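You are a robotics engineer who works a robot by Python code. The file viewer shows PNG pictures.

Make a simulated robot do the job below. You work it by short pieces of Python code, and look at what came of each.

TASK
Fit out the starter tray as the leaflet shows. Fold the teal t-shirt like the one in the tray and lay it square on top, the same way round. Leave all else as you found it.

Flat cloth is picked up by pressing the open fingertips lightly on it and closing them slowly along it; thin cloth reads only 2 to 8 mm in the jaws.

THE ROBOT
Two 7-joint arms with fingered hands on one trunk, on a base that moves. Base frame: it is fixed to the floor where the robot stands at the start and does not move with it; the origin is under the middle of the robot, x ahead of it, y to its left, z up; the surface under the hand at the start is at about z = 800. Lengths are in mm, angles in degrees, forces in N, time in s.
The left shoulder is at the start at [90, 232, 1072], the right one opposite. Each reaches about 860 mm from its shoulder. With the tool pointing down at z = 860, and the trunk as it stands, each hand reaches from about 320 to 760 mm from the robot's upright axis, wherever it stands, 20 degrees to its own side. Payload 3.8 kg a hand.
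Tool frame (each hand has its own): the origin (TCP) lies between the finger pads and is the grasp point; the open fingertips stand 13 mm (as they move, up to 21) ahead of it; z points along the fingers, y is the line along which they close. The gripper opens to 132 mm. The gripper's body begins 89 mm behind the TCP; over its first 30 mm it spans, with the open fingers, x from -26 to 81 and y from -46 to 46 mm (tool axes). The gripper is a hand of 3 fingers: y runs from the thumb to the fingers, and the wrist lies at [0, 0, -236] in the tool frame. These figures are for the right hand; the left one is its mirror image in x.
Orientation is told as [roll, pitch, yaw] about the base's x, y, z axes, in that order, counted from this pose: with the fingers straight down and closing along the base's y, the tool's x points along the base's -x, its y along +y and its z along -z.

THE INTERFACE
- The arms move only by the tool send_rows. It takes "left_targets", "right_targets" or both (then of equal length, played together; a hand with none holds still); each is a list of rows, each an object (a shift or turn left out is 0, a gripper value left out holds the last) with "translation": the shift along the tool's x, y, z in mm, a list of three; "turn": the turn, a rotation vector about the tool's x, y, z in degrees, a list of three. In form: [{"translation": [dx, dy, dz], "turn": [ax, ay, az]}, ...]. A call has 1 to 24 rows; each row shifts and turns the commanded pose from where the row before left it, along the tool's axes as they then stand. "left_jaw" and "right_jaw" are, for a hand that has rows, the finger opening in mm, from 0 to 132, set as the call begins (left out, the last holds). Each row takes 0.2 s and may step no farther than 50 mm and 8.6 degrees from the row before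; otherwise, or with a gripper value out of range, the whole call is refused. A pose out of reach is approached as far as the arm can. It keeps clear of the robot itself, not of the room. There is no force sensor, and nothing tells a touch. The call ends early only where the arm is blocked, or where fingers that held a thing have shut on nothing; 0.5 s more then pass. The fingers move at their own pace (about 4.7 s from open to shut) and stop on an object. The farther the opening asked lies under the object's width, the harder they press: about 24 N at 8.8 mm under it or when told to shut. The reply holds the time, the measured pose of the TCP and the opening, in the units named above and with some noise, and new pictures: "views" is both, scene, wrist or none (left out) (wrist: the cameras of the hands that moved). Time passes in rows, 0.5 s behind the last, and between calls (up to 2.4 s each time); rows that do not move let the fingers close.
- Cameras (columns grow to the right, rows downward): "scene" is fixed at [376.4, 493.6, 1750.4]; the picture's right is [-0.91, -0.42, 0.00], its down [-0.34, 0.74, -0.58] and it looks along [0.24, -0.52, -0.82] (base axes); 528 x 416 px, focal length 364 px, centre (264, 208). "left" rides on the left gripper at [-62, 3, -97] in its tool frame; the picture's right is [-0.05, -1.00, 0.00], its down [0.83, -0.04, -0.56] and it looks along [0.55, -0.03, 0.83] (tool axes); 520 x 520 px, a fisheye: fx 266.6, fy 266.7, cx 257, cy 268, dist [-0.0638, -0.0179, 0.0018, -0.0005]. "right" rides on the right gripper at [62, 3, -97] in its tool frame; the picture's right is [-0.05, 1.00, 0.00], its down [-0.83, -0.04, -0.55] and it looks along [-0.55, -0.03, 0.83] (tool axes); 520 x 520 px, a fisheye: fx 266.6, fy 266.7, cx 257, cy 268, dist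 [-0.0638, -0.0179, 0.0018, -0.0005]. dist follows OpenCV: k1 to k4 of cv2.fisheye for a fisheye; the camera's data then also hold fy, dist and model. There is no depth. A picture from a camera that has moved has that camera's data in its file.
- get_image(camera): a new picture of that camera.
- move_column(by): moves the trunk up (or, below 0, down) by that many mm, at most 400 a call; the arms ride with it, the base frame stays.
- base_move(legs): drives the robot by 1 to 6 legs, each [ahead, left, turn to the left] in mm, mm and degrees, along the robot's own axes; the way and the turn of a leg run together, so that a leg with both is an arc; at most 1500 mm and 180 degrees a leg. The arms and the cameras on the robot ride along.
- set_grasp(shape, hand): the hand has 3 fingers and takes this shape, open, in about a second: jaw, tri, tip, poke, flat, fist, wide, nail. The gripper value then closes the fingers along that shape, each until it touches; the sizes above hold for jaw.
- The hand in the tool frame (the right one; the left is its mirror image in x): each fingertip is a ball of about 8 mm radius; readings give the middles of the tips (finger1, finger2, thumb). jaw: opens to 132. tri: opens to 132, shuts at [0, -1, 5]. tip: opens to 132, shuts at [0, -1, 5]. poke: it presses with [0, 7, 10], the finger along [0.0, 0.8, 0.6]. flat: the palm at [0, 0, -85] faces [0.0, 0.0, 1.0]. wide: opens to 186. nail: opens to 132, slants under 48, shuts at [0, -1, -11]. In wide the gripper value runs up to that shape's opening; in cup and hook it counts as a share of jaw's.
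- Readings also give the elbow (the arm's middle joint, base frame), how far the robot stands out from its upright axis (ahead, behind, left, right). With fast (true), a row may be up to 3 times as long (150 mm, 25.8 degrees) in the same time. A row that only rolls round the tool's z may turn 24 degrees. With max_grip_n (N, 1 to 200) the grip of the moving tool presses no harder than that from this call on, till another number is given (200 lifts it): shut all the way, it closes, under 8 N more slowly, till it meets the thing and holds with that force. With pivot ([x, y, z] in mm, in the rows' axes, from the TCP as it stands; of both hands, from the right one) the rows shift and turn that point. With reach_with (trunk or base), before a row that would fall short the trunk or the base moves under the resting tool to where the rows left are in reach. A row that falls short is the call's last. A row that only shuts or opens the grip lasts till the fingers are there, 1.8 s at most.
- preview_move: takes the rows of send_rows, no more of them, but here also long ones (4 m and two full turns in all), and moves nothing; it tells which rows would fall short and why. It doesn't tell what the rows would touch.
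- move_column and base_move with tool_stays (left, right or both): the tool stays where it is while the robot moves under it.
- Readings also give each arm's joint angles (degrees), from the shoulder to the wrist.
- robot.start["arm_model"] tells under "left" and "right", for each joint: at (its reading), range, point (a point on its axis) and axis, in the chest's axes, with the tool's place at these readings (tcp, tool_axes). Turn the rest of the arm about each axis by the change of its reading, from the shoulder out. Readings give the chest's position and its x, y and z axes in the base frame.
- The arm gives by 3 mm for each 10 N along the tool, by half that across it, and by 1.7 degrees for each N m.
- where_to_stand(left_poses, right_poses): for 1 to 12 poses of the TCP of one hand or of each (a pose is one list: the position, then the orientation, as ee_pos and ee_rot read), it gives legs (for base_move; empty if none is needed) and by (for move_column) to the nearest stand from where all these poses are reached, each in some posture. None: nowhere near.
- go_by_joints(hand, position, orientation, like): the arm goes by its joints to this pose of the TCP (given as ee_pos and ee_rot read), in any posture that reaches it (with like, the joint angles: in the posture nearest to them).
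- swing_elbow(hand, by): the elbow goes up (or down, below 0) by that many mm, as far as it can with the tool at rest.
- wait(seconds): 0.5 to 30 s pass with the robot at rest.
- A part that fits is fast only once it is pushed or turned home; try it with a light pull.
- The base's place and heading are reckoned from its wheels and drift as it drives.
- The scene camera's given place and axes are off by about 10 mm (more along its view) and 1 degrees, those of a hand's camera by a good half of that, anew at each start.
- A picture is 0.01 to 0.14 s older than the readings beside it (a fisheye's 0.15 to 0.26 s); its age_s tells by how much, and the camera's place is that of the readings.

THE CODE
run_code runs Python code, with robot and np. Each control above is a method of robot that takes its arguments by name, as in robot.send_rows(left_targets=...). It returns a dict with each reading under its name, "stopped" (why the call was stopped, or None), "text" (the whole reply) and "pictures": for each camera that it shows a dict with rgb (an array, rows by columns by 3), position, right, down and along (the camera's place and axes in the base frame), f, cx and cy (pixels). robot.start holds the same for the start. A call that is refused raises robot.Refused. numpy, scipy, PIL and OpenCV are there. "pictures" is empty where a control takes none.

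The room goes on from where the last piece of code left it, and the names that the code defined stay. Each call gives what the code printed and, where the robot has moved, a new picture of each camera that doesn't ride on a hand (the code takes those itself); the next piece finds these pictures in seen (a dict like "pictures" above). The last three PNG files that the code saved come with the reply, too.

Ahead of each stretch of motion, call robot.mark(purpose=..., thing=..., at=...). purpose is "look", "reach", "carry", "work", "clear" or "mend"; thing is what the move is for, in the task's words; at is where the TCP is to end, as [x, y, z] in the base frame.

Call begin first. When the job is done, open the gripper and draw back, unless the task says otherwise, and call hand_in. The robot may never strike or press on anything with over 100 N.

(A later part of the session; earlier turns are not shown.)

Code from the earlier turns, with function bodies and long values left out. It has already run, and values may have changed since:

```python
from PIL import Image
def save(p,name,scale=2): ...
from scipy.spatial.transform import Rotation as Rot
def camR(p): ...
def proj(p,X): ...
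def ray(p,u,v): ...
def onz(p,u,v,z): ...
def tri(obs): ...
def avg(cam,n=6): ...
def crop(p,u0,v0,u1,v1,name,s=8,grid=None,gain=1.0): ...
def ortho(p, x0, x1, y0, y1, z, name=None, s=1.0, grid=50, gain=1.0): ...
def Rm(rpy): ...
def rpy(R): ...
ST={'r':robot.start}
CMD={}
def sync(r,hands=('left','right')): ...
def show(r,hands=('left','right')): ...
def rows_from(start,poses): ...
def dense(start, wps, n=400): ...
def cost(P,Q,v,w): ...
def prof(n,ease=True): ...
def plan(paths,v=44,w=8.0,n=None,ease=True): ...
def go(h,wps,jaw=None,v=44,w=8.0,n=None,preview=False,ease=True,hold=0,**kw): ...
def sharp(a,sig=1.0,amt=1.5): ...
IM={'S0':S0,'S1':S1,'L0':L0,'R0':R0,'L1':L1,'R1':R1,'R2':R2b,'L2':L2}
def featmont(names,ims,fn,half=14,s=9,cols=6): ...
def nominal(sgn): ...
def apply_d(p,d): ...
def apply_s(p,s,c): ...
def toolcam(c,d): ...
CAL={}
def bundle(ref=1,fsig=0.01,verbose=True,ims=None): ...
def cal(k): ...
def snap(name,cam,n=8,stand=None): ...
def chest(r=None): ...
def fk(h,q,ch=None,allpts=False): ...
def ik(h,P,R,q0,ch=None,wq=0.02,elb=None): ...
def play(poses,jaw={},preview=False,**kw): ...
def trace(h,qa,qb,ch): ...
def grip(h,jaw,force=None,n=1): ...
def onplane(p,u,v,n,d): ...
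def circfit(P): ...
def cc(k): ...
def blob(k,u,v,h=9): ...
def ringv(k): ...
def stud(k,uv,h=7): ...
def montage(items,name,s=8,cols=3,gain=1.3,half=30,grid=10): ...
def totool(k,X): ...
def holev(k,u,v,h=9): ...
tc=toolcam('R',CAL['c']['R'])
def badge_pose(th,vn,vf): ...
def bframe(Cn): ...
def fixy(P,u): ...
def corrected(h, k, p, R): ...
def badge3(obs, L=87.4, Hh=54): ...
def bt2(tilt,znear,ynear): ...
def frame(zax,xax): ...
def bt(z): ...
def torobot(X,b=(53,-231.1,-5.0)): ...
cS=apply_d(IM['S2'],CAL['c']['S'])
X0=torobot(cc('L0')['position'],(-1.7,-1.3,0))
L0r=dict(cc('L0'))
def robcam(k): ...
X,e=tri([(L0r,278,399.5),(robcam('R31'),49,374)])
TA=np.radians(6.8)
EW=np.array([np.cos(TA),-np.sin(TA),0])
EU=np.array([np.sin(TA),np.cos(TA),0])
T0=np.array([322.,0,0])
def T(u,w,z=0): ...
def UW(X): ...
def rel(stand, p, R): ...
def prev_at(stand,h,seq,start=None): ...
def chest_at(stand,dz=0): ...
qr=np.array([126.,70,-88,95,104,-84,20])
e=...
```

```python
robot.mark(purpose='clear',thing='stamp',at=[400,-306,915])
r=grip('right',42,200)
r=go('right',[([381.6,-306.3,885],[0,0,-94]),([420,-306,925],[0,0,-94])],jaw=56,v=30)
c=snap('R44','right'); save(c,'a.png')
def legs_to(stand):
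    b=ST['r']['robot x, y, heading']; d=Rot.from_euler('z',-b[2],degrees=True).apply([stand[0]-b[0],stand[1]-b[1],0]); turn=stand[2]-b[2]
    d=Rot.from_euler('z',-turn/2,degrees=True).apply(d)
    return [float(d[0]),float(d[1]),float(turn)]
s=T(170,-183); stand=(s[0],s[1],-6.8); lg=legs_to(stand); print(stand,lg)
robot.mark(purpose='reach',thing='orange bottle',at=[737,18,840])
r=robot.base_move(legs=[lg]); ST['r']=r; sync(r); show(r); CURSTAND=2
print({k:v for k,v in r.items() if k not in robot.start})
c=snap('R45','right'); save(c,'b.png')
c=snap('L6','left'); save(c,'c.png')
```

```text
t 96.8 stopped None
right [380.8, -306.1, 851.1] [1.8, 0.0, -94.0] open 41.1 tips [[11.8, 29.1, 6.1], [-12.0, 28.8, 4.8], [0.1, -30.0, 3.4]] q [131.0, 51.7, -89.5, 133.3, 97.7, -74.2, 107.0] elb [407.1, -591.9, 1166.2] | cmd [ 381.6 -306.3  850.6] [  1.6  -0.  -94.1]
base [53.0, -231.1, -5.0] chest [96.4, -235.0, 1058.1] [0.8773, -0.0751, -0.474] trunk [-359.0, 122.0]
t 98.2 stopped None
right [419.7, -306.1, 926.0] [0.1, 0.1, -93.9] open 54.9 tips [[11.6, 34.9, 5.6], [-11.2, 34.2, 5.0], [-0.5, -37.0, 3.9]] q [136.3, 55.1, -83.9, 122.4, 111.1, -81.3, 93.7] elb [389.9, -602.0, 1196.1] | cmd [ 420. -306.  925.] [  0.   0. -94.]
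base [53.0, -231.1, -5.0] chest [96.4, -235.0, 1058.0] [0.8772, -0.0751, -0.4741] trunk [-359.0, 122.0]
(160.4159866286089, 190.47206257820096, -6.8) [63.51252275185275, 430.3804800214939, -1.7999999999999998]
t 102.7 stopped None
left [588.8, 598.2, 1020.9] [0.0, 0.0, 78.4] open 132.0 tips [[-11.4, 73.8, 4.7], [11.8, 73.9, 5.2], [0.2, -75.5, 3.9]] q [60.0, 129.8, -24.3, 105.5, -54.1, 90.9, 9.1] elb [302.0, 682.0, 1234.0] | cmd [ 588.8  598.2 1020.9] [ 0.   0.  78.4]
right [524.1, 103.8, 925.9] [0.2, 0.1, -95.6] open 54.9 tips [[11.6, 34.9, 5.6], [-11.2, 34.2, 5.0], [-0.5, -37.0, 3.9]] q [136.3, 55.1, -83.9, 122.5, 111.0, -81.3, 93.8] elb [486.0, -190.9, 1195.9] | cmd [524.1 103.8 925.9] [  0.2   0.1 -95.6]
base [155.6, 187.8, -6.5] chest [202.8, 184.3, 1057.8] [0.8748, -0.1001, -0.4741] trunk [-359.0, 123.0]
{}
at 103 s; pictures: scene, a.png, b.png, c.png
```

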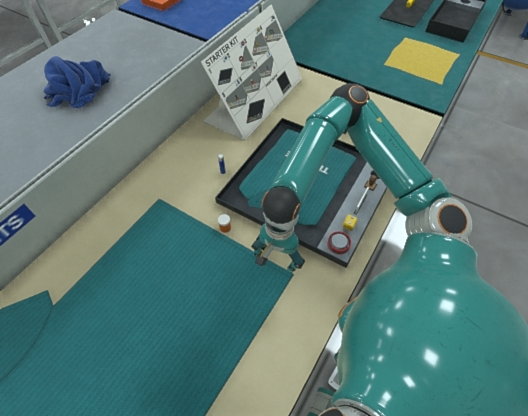

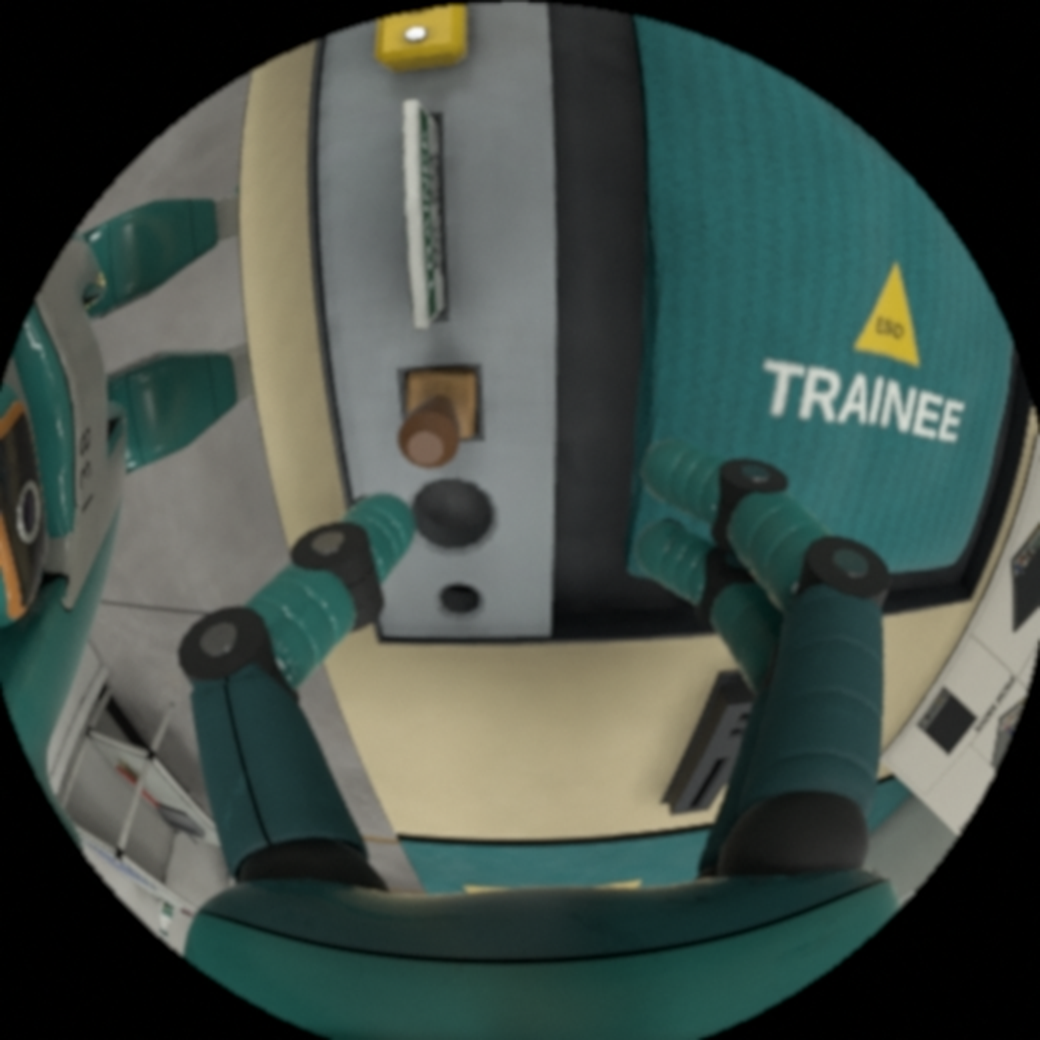

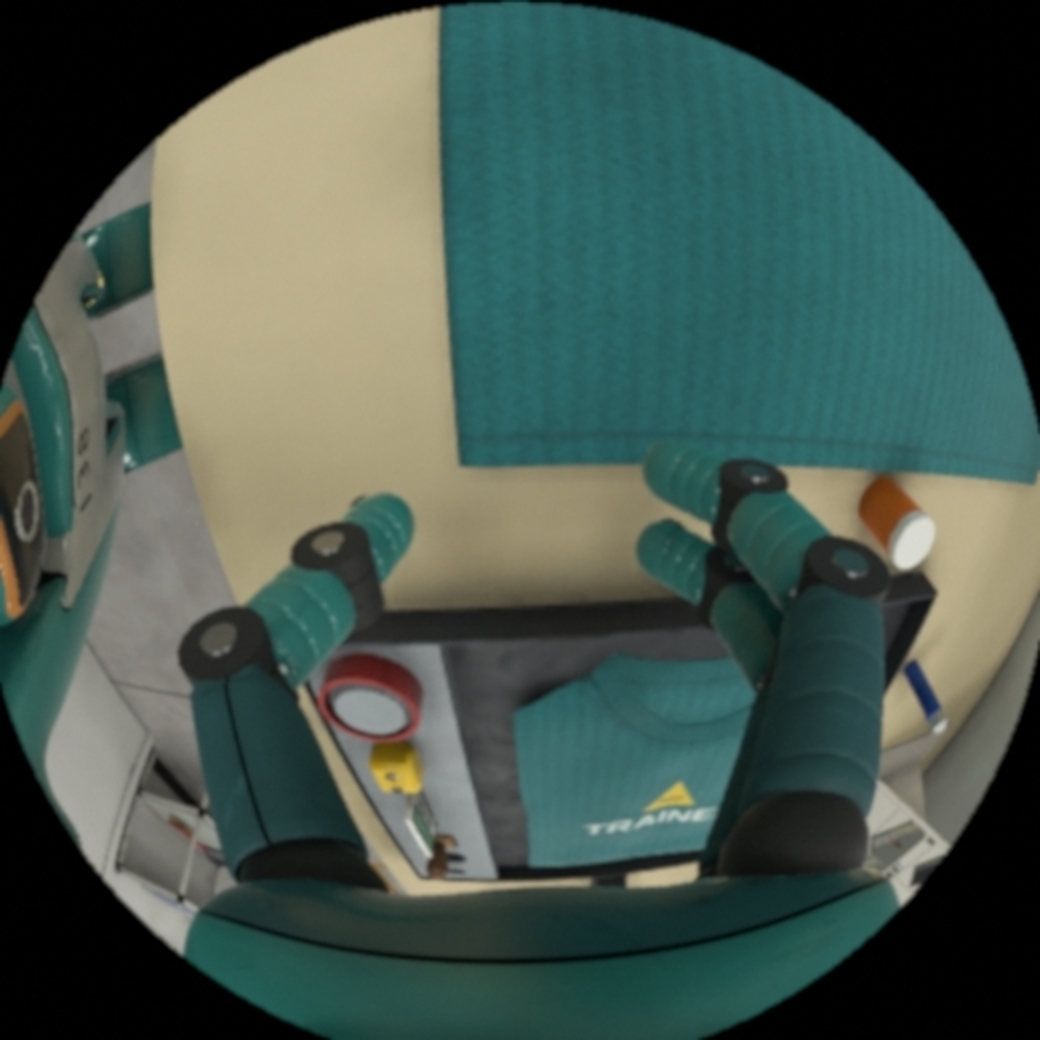

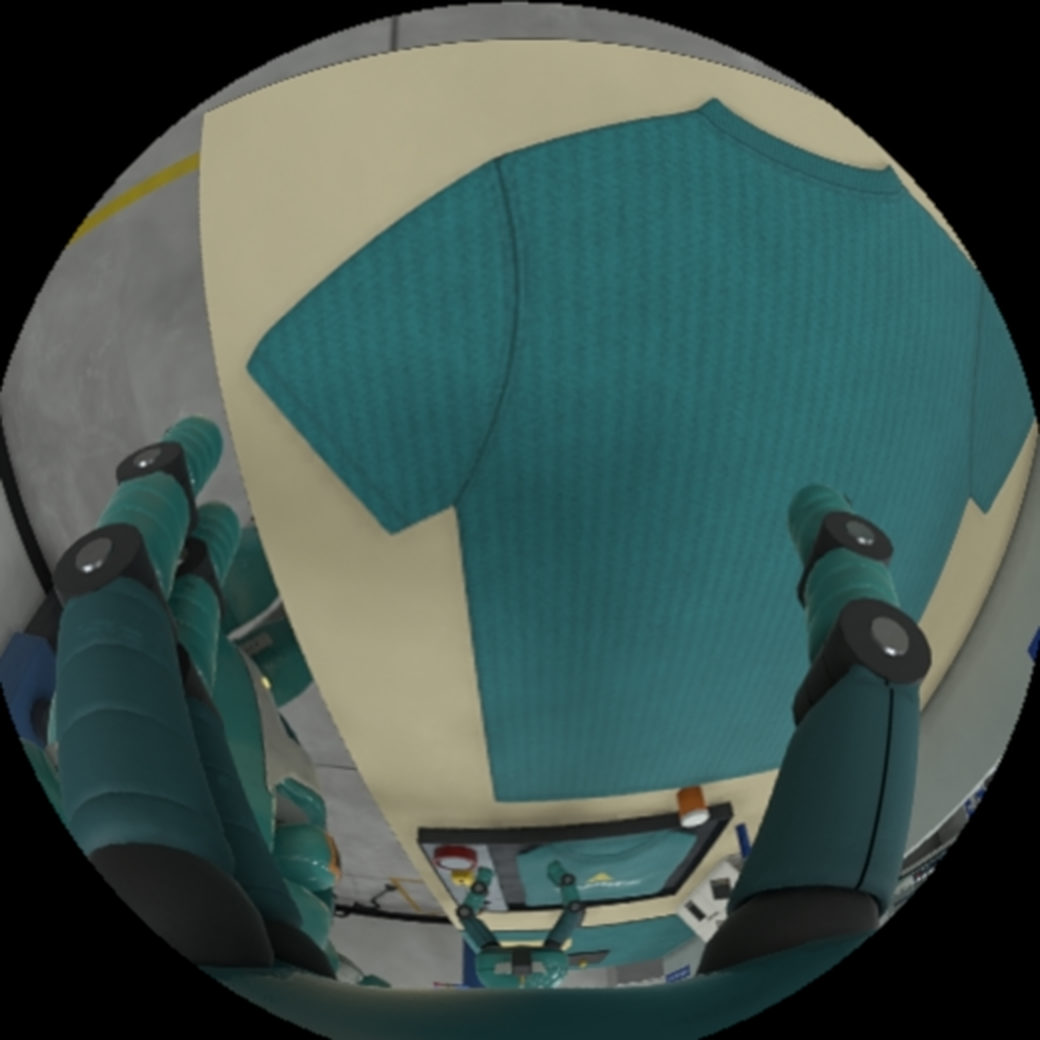

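```python
c=cc('R45')
print('hem corner',onz(c,230.5,232.3,801).round(1),'(was 487.4,72.5 old posture)')
print('apex',onz(c,340.3,389.5,815).round(1),'peg',onz(c,184,354,844.5).round(1))
print('bottle top',[onz(c,456,270.7,z).round(1) for z in (843,850,856)],'foot',onz(c,441,252,800).round(1))
print(tri([(c,456,270.7),(cc('L6'),347.5,408.5)]))
print('stick',tri([(c,469.5,363),(cc('R8'),455.5,370)]))
montage([(IM['R45'],448,262),(IM['R45'],462,348),(IM['L6'],346,403)],'a.png',s=8,half=30,gain=1.2,grid=10)
def orthoT(p,u0,u1,w0,w1,z,name=None,s=1.0,grid=50,gain=1.0):
    q=dict(p); M=np.array([EW,EU,[0,0,1]])
    q['position']=M@(p['position']-T0)
    for n in ('right','down','along'): q[n]=M@p[n]
    return ortho(q,w0,w1,u0,u1,z,name,s,grid,gain)
orthoT(cc('L6'),0,950,-20,850,801,'b.png',s=1.4);
```

```text
hem corner [488.1  64.4 801. ] (was 487.4,72.5 old posture)
apex [ 612.3 -240.1  815. ] peg [407.5 -59.8 844.5]
bottle top [array([735.7,   9.3, 843. ]), array([728.1,  15.3, 850. ]), array([721.6,  20.5, 856. ])] foot [739.8   8.  800. ]
(array([735.47142892,   9.22157934, 841.24700461]), [array([-0.9, -0.7]), array([0.4, 0.4])])
stick (array([ 848.99175184, -180.20864426,  879.28378386]), [array([0.8, 0.7]), array([-0.2, -1.4])])
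at 103 s; pictures: a.png, b.png
```

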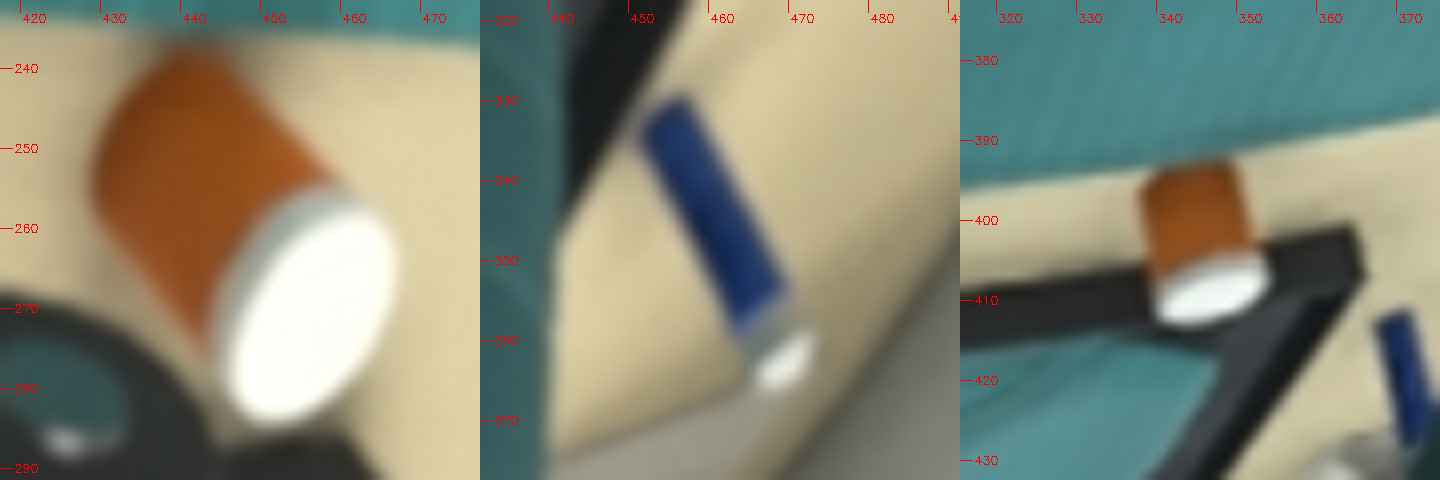

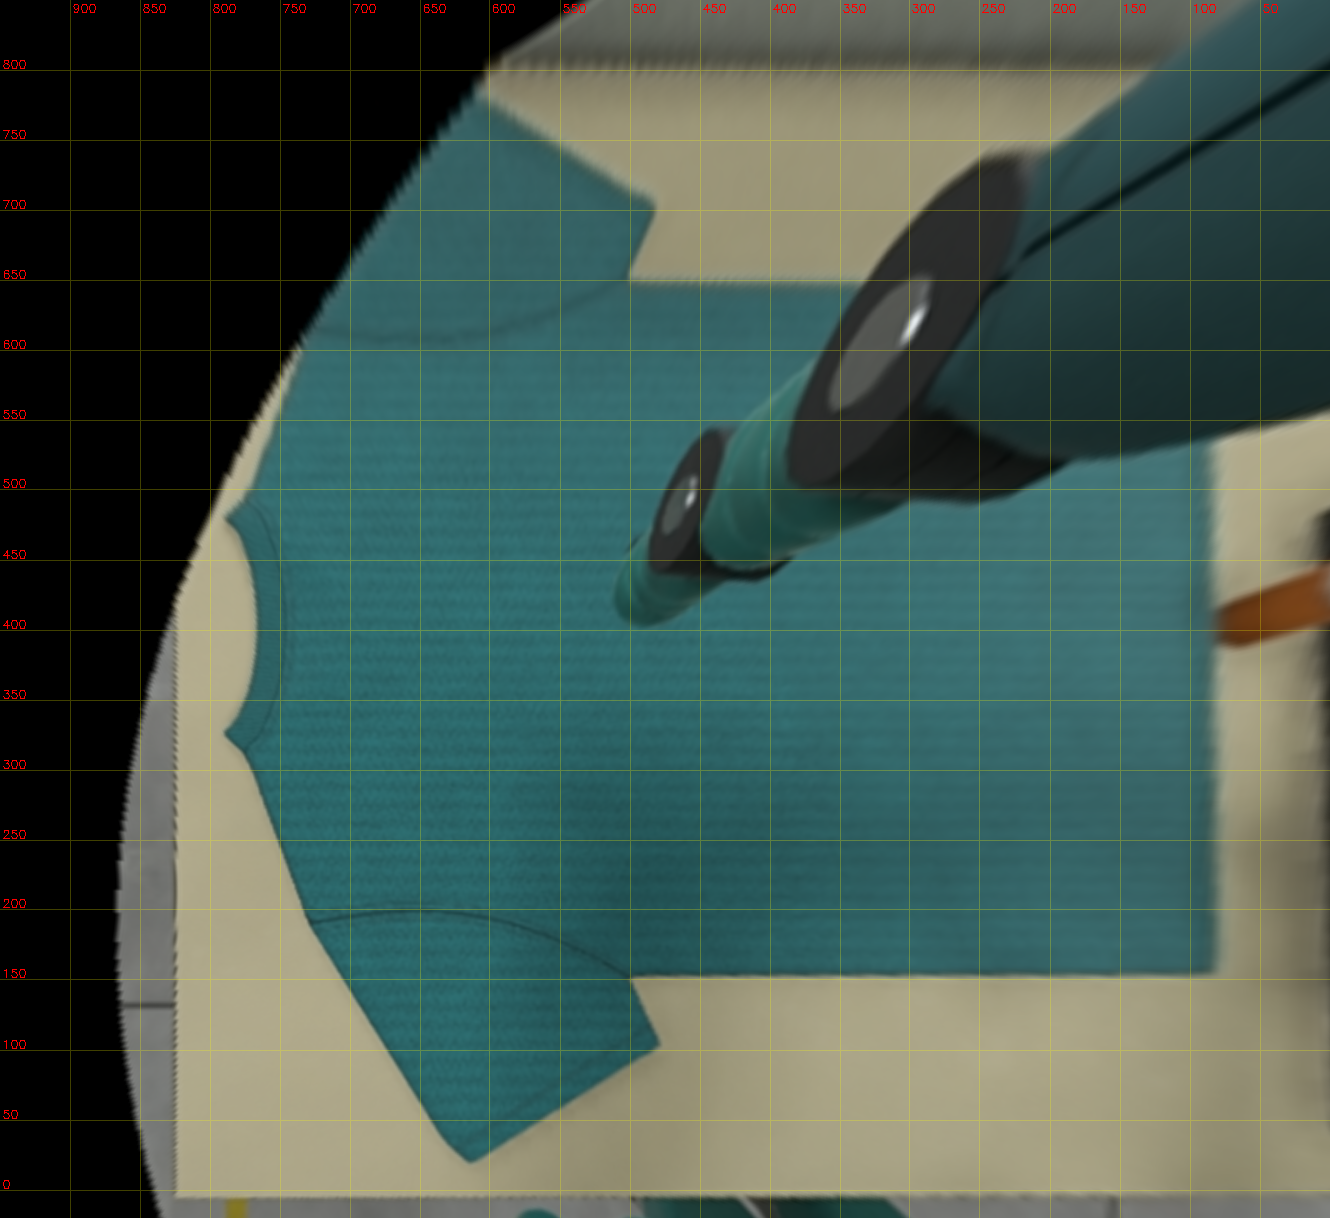

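```python
wp=[([700,25,895],[0,0,-96]),([735,9,868],[0,0,-96])]
go('right',wp,preview=True)
r=go('right',wp,v=40,hold=1)
c=snap('R46','right'); save(c,'a.png')
ortho(c,700,775,-35,55,843,'b.png',s=11,grid=10,gain=1.0)
```

```text
7 rows: every row is in reach
t 104.6 stopped None
right [734.4, 9.4, 867.2] [-0.2, 0.2, -96.0] open 54.9 tips [[11.6, 34.9, 5.6], [-11.2, 34.2, 5.0], [-0.5, -37.0, 3.9]] q [124.0, 51.0, -89.1, 78.6, 104.0, -83.5, 52.6] elb [510.9, -187.0, 1130.0] | cmd [735.   9. 868.] [  0.   0. -96.]
base [155.7, 188.0, -6.5] chest [202.9, 184.7, 1058.1] [0.8749, -0.1003, -0.4739] trunk [-359.0, 123.0]
at 105 s; pictures: scene, a.png, b.png
```

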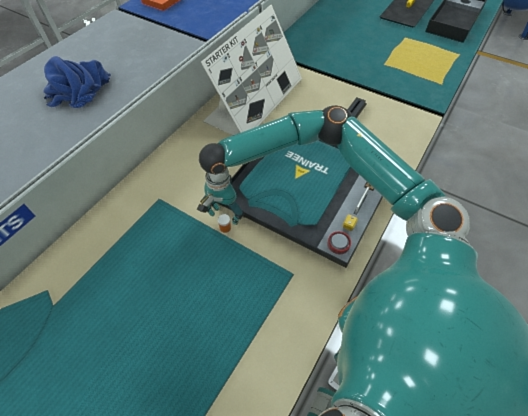

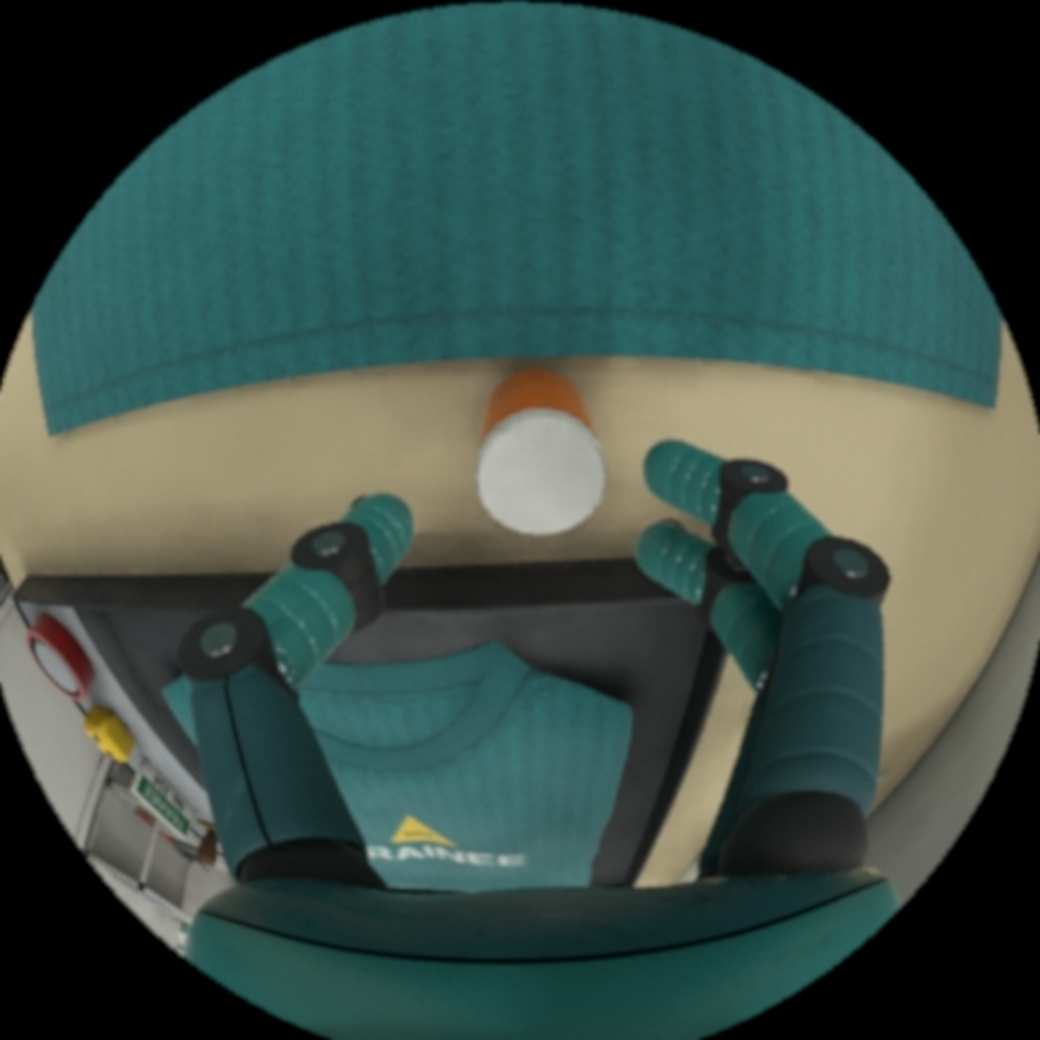

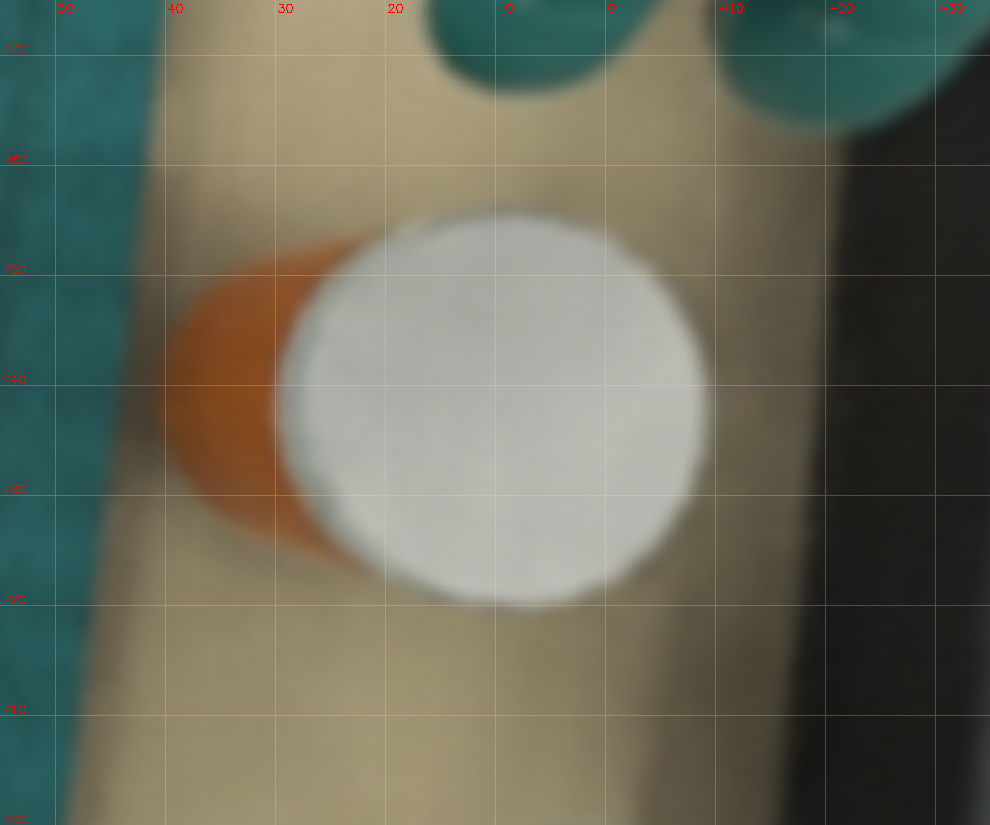

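```python
c=cc('R46'); print(c['position'])
crop(IM['R46'],225,170,315,280,'a.png',s=9,grid=5,gain=1.2)
capuv=[(238.3,239),(302.5,237),(271,267.3),(270,207.5)]
for z in (841,843,845,847):
    cen,rad=circfit([onz(c,*uv,z) for uv in capuv]); 
    f=onz(c,269,184.2,800); print(z,cen.round(1),round(rad,1),'foot near edge at 800:',f.round(1),'r=',np.linalg.norm(f[:2]-cen).round(1))
print('hem',tri([(c,25.5,217.5),(cc('R45'),230.5,232.3)]),tri([(c,497,203),(cc('R45'),517,241.5)]))
print('apex',tri([(c,204,407.5),(cc('R45'),340.3,389.5)]))
```

```text
[742.19595093  76.80478799 973.7269205 ]
841 [737.9   8. ] 18.5 foot near edge at 800: [741.3  28.4 800. ] r= 20.7
843 [737.9   9.1] 18.2 foot near edge at 800: [741.3  28.4 800. ] r= 19.6
845 [738.   10.1] 18.0 foot near edge at 800: [741.3  28.4 800. ] r= 18.6
847 [738.1  11.1] 17.7 foot near edge at 800: [741.3  28.4 800. ] r= 17.6
hem (array([487.57434944,  63.06617372, 797.33541995]), [array([-0. ,  0.3]), array([ 0.1, -0.4])]) (array([991.76736997,   1.74972884, 793.82896503]), [array([-0.6,  0.9]), array([ 0.4, -0.5])])
apex (array([ 613.81710828, -248.35427584,  811.5676303 ]), [array([ 0. , -0.5]), array([0. , 0.4])])
at 105 s; pictures: a.png
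```

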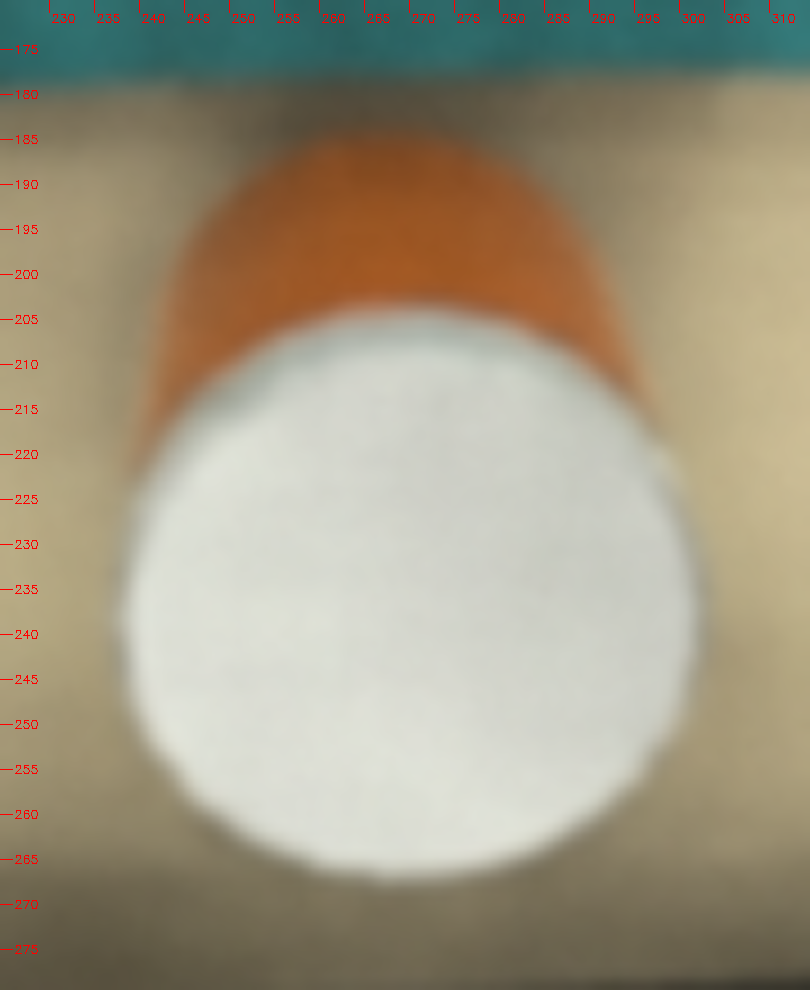

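```python
r=go('right',[([737.0,8.8,836.5],None)],v=11)
r=grip('right',0,5)
c=snap('R47','right')
robot.mark(purpose='carry',thing='orange bottle into the large round hole',at=[378,-363,840])
r=go('right',[([737.0,8.8,866],None)],v=11,hold=1)
c=snap('R48','right')
a=crop(IM['R47'],200,170,330,310,'/tmp/x.jpg',s=6,grid=10,gain=1.2); b=crop(IM['R48'],200,170,330,310,'/tmp/x.jpg',s=6,grid=10,gain=1.2); Image.fromarray(np.hstack([a,b])).save('a.png')
```

```text
t 105.6 stopped None
right [736.1, 9.4, 836.5] [-0.1, 0.1, -96.0] open 54.9 tips [[11.6, 34.9, 5.6], [-11.2, 34.2, 5.0], [-0.5, -37.0, 3.9]] q [121.1, 50.0, -89.5, 78.6, 101.8, -80.9, 52.9] elb [513.8, -185.9, 1113.9] | cmd [737.    8.8 836.5] [  0.   0. -96.]
base [155.7, 188.0, -6.5] chest [202.9, 184.7, 1058.1] [0.8749, -0.1002, -0.4739] trunk [-359.0, 123.0]
t 107.3 stopped None
right [736.1, 9.4, 837.0] [0.0, 0.1, -96.0] open 28.2 tips [[12.1, 24.8, 6.1], [-11.6, 22.6, 3.5], [-0.2, -23.4, 4.0]] q [121.1, 50.1, -89.5, 78.7, 101.8, -80.9, 52.9] elb [513.7, -187.1, 1114.0] | cmd [737.    8.8 836.5] [  0.   0. -96.]
base [155.7, 188.0, -6.5] chest [202.8, 184.8, 1058.2] [0.8749, -0.1003, -0.4738] trunk [-359.0, 123.0]
t 108.5 stopped None
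right [736.3, 9.2, 865.7] [-0.1, 0.1, -96.0] open 28.5 tips [[12.3, 22.6, 4.9], [-11.6, 22.6, 3.5], [-0.2, -23.4, 4.0]] q [123.2, 50.8, -88.0, 78.3, 103.1, -84.0, 52.6] elb [511.0, -187.0, 1127.1] | cmd [737.    8.8 866. ] [  0.   0. -96.]
base [155.7, 188.0, -6.5] chest [202.9, 184.8, 1058.1] [0.8749, -0.1003, -0.4738] trunk [-359.0, 123.0]
at 109 s; pictures: scene, a.png
```

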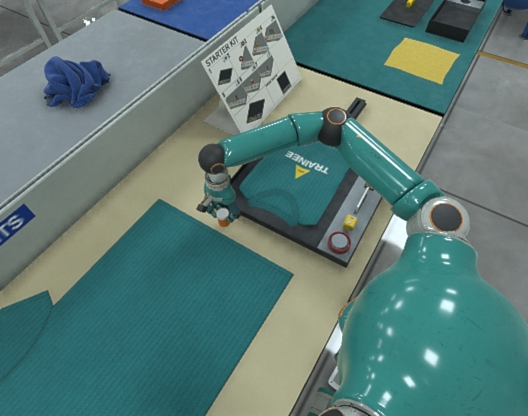

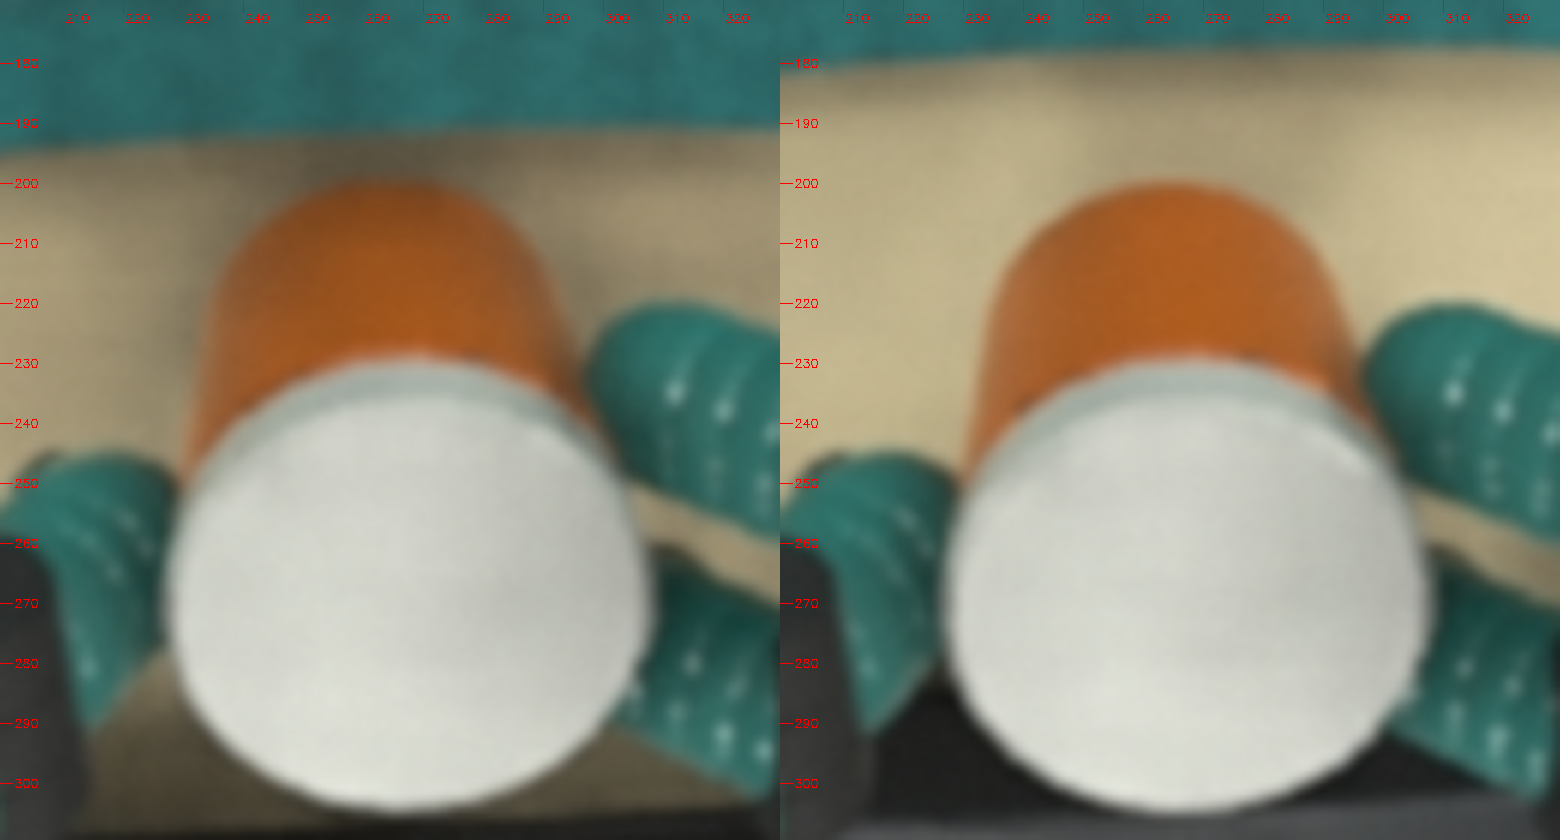

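```python
wp=[([700,-50,898],[0,0,-96]),([500,-340,895],[0,0,-96]),([400,-385,884],[0,0,-96]),([377,-386,873],[0,0,-96])]
pr=go('right',wp,v=38,preview=True)
if 'every row' in pr['text']:
    r=go('right',wp,v=38,hold=1)
    c=snap('R49','right'); save(c,'a.png')
    ortho(c,340,420,-440,-280,821,'b.png',s=9,grid=10,gain=1.3)
    crop(IM['R49'],200,130,330,310,'c.png',s=6,grid=10,gain=1.3)
```

```text
17 rows: every row is in reach
t 112.3 stopped None
right [376.5, -385.4, 872.7] [0.1, -0.1, -96.0] open 28.2 tips [[12.5, 24.0, 6.0], [-11.6, 22.6, 3.5], [-0.2, -23.4, 4.0]] q [116.3, 139.7, -96.8, 118.7, 102.0, -82.1, 1.9] elb [83.2, -334.0, 1143.1] | cmd [ 377. -386.  873.] [  0.   0. -96.]
base [155.7, 188.0, -6.5] chest [203.1, 184.9, 1057.4] [0.8744, -0.1002, -0.4747] trunk [-359.0, 123.0]
at 112 s; pictures: scene, a.png, b.png, c.png
```

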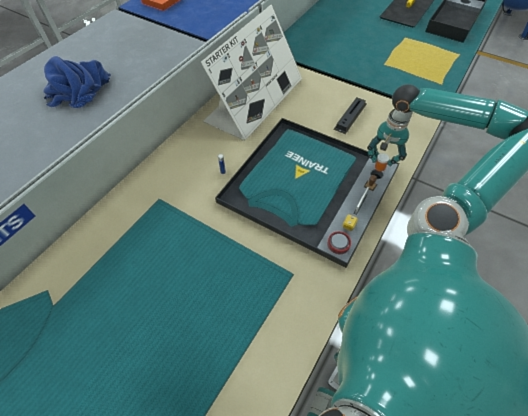

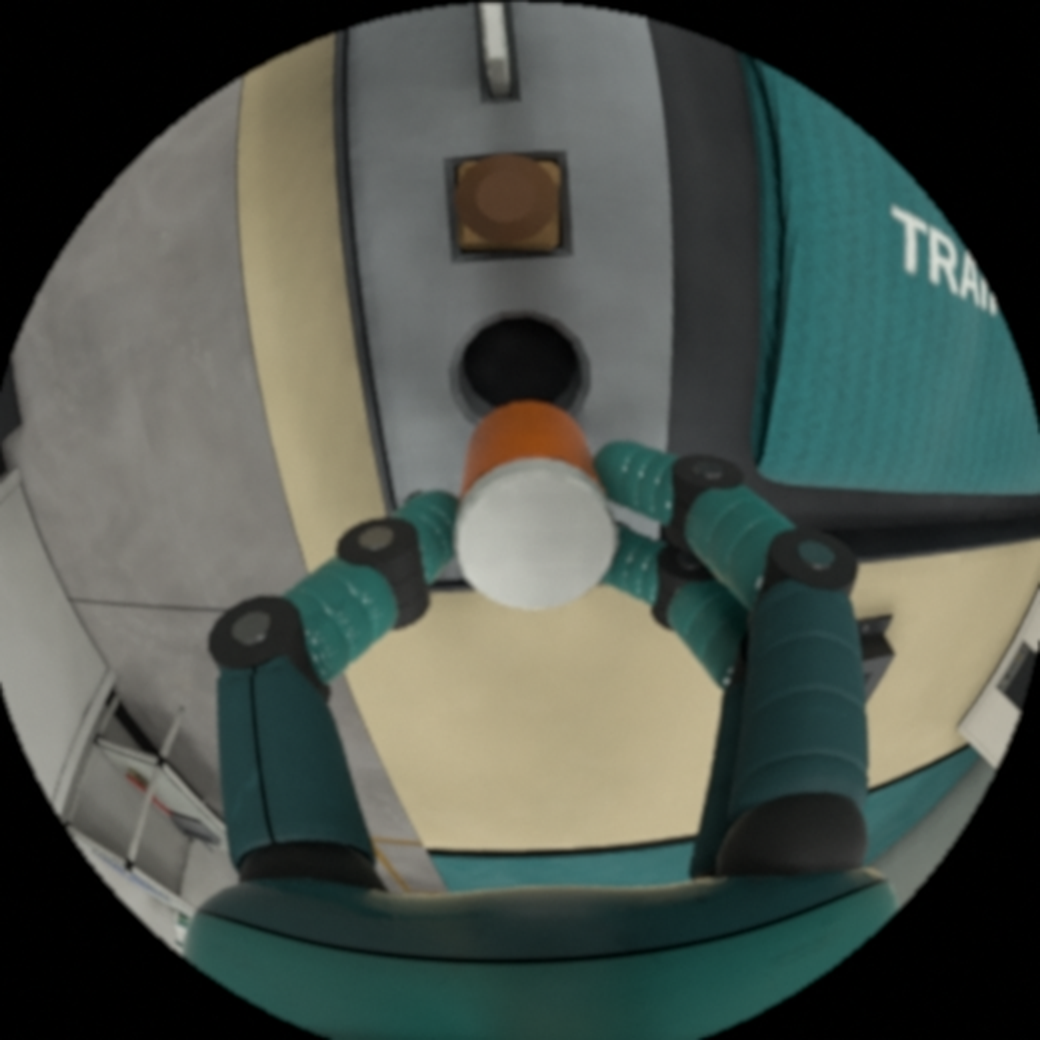

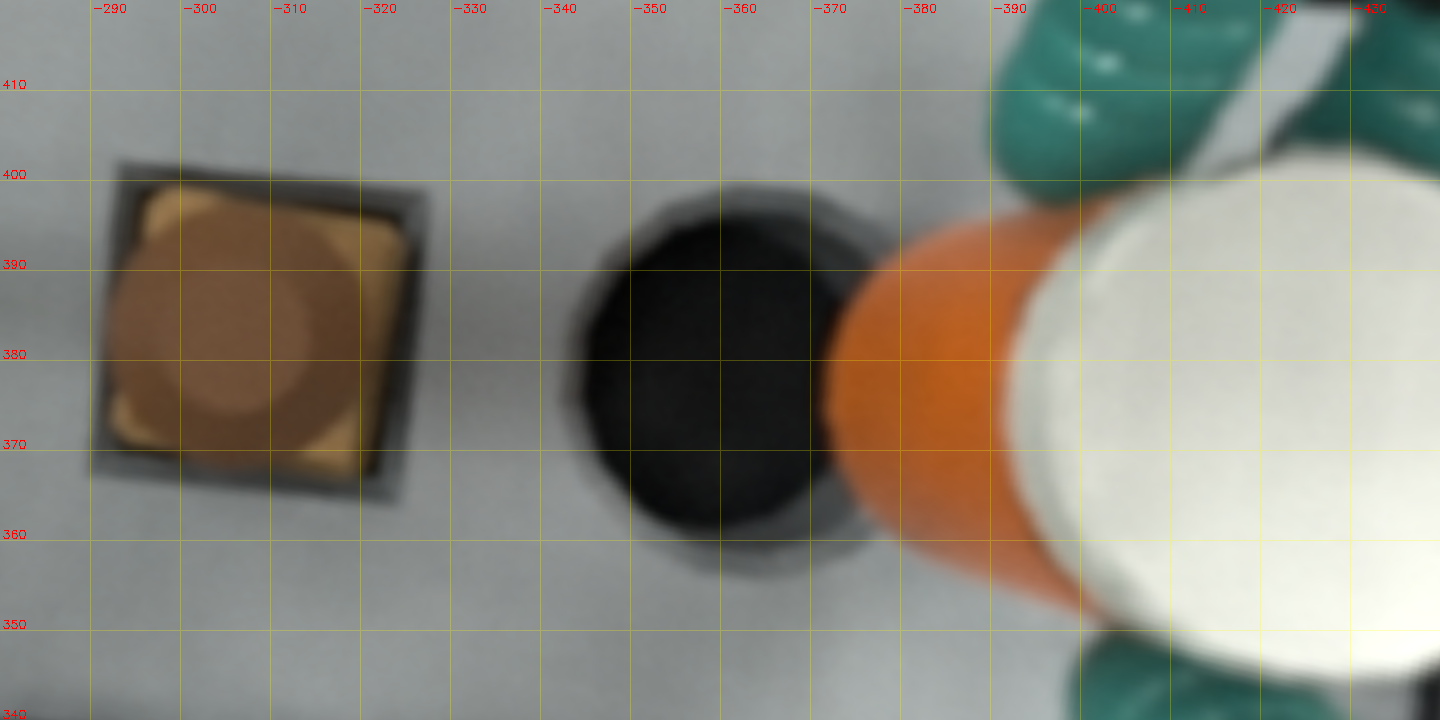

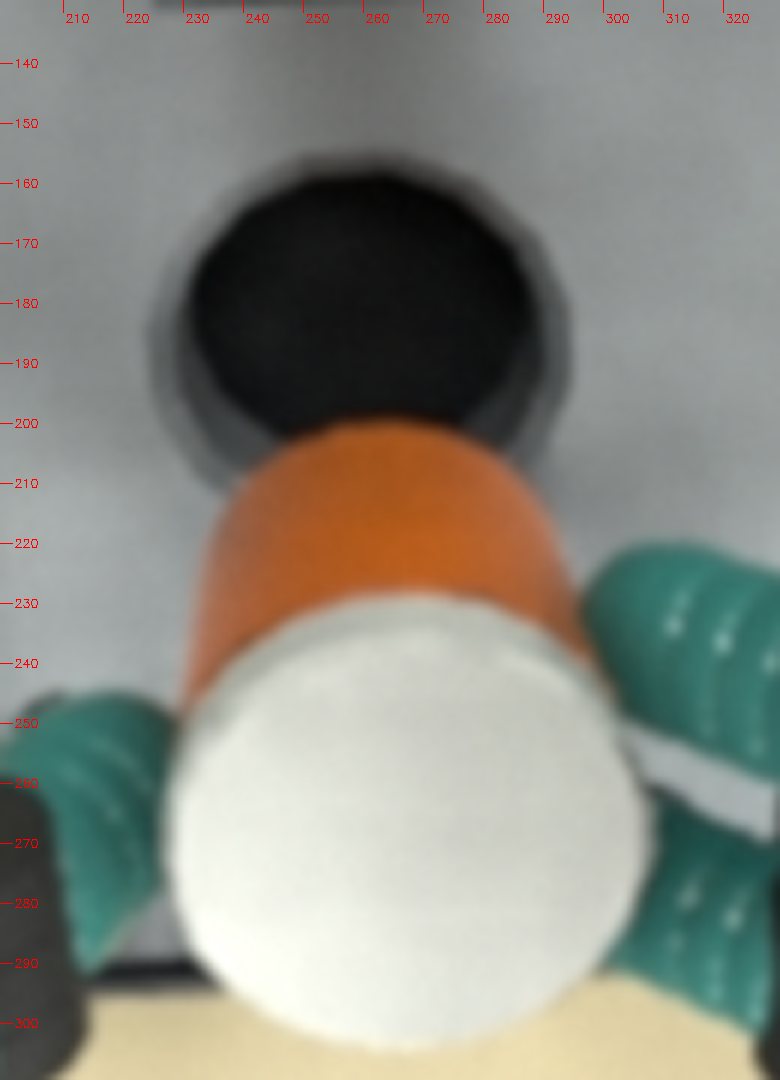

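```python
from scipy.ndimage import map_coordinates
def edge_pts(k,cen,angs,r0,r1,chan):
    img=chan(IM[k]['rgb'].astype(float)); out=[]
    for a in np.radians(angs):
        rr=np.arange(r0,r1,0.25); u=cen[0]+rr*np.cos(a); v=cen[1]+rr*np.sin(a)
        g=np.abs(np.gradient(map_coordinates(img,[v,u],order=3))); i=np.argmax(g); sl=slice(max(i-5,0),i+6); w=g[sl]**2
        r_=(rr[sl]*w).sum()/w.sum(); out.append((cen[0]+r_*np.cos(a),cen[1]+r_*np.sin(a)))
    return np.array(out)
red=lambda a:a[...,0]-a[...,2]; lum=lambda a:a.mean(2)
for k in ('R48','R49'):
    e=edge_pts(k,(263,226),np.arange(-160,-19,10),22,33,red)
    cb,rb=circfit([onplane(tc,*uv,[0,0,1],40.0) for uv in e])
    e2=edge_pts(k,(267.5,268),np.r_[np.arange(60,130,10),0,180,170,-5],32,46,lambda a:a[...,2] if k=='R48' else a[...,2]-0*a[...,0])
    ct,rt=circfit([onplane(tc,*uv,[0,0,1],-6.0) for uv in e2]); print(k,'foot',cb.round(2),round(rb,2),'cap',ct.round(2),round(rt,2))
c=cc('R49')
e=edge_pts('R49',(259.5,188),np.r_[np.arange(-215,36,10)],31.5,39,lum); cen,rad=circfit([onz(c,*uv,821) for uv in e]); print('hole outer',cen,rad)
```

```text
R48 foot [-0.45  0.64] 18.27 cap [-2.24  1.3 ] 18.51
R49 foot [0.32 0.31] 17.78 cap [-1.86  1.34] 18.47
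hole outer [ 377.89147957 -364.449508  ] 21.5420632612606
at 112 s; pictures: none, as the robot has not moved
```

```python
B=frame([0.015,-0.018,1],[1,0,0]); o=np.array([0.0,0.45,40.3])
Rb=Rm([0,0,-96])@B.T
def bt(z): return corrected('right','R49',np.r_[377.8,-364.2,z]-Rb@o,Rb)
ps=plan({'right':[bt(828),bt(824)]},v=8,w=2,ease=True)['right']+[bt(821),bt(818),bt(814),bt(810),bt(810)]
r=play({'right':ps}); show(r,['right'])
c=snap('R50','right')
a=crop(IM['R49'],200,150,330,310,'/tmp/x.jpg',s=6,grid=10,gain=1.2); b=crop(IM['R50'],200,150,330,310,'/tmp/x.jpg',s=6,grid=10,gain=1.2); Image.fromarray(np.hstack([a,b])).save('a.png')
```

```text
t 114.5 stopped None
right [377.0, -364.0, 850.2] [0.9, -0.6, -96.0] open 28.5 tips [[12.5, 24.0, 6.0], [-11.6, 22.6, 3.5], [-0.2, -23.4, 4.0]] q [114.6, 140.0, -99.2, 124.1, 99.4, -76.7, 6.4] elb [82.0, -333.0, 1145.8] | cmd [ 377.2 -364.1  850.6] [  0.9  -0.8 -96. ]
base [155.7, 188.0, -6.5] chest [203.1, 184.8, 1057.4] [0.8744, -0.1002, -0.4748] trunk [-359.0, 123.0]
at 115 s; pictures: scene, a.png
```

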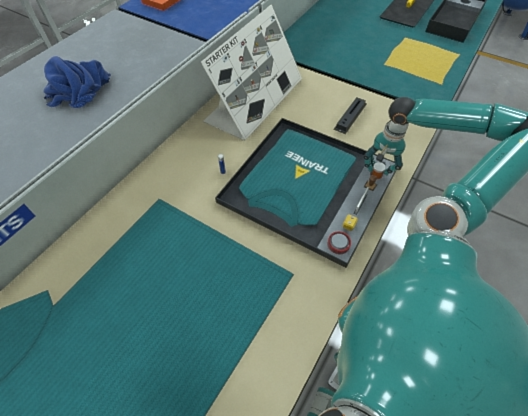

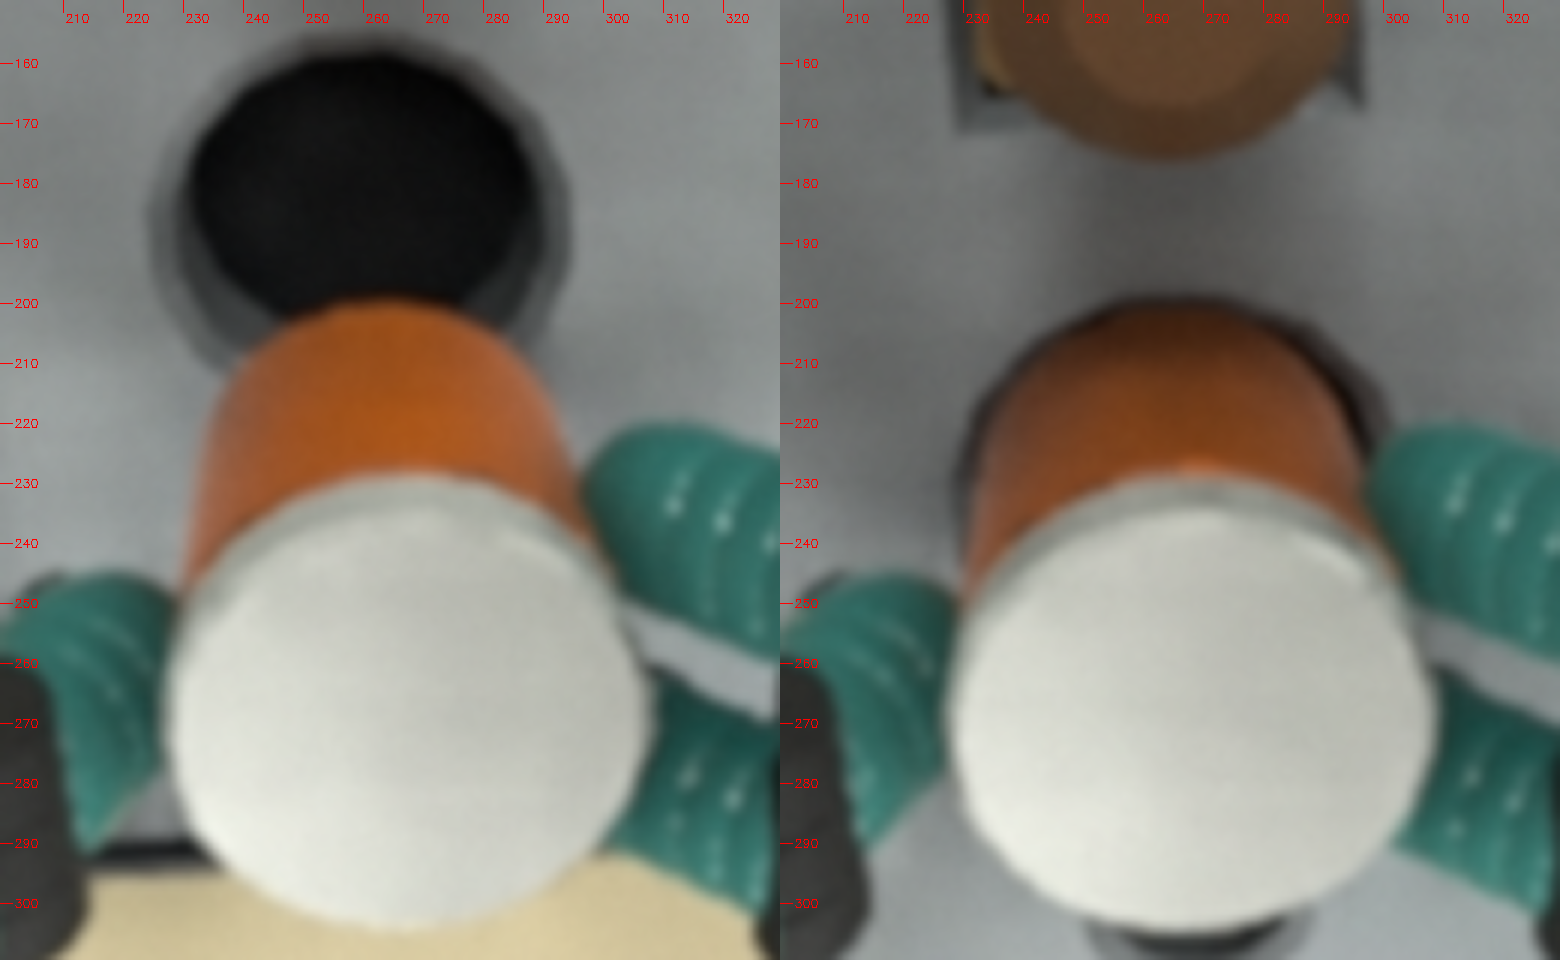

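```python
robot.mark(purpose='work',thing='orange bottle, pressed home',at=[377.2,-364.1,840])
p=CMD['right'][0]+[0,0,-14.5]
r=go('right',[(p,None)],n=5,ease=False,hold=1,max_grip_n=10)
c=snap('R51','right')
a=crop(IM['R50'],200,150,330,310,'/tmp/x.jpg',s=6,grid=10,gain=1.2); b=crop(IM['R51'],200,150,330,310,'/tmp/x.jpg',s=6,grid=10,gain=1.2); Image.fromarray(np.hstack([a,b])).save('a.png')
print(tri([(cc('R45'),469.5,363),(cc('L6'),372.7,427)]), onz(cc('R45'),454,332.5,796))
crop(IM['L6'],355,400,395,440,'b.png',s=14,grid=5,gain=1.2);
```

```text
t 115.9 stopped None
right [377.4, -364.2, 838.2] [0.9, -0.7, -96.1] open 28.5 tips [[11.6, 23.1, 5.4], [-12.4, 20.6, 4.0], [-0.2, -23.4, 4.0]] q [115.7, 139.3, -102.6, 124.1, 97.5, -74.9, 6.9] elb [84.1, -334.8, 1143.0] | cmd [ 377.2 -364.1  836.1] [  0.9  -0.8 -96. ]
base [155.7, 188.0, -6.5] chest [202.7, 185.0, 1058.9] [0.8756, -0.1005, -0.4726] trunk [-359.0, 123.0]
(array([ 847.34863916, -179.50904531,  866.76398849]), [array([-1.9, -4.2]), array([0.9, 2.4])]) [ 849.99013756 -182.59230075  796.        ]
at 116 s; pictures: scene, a.png, b.png
```

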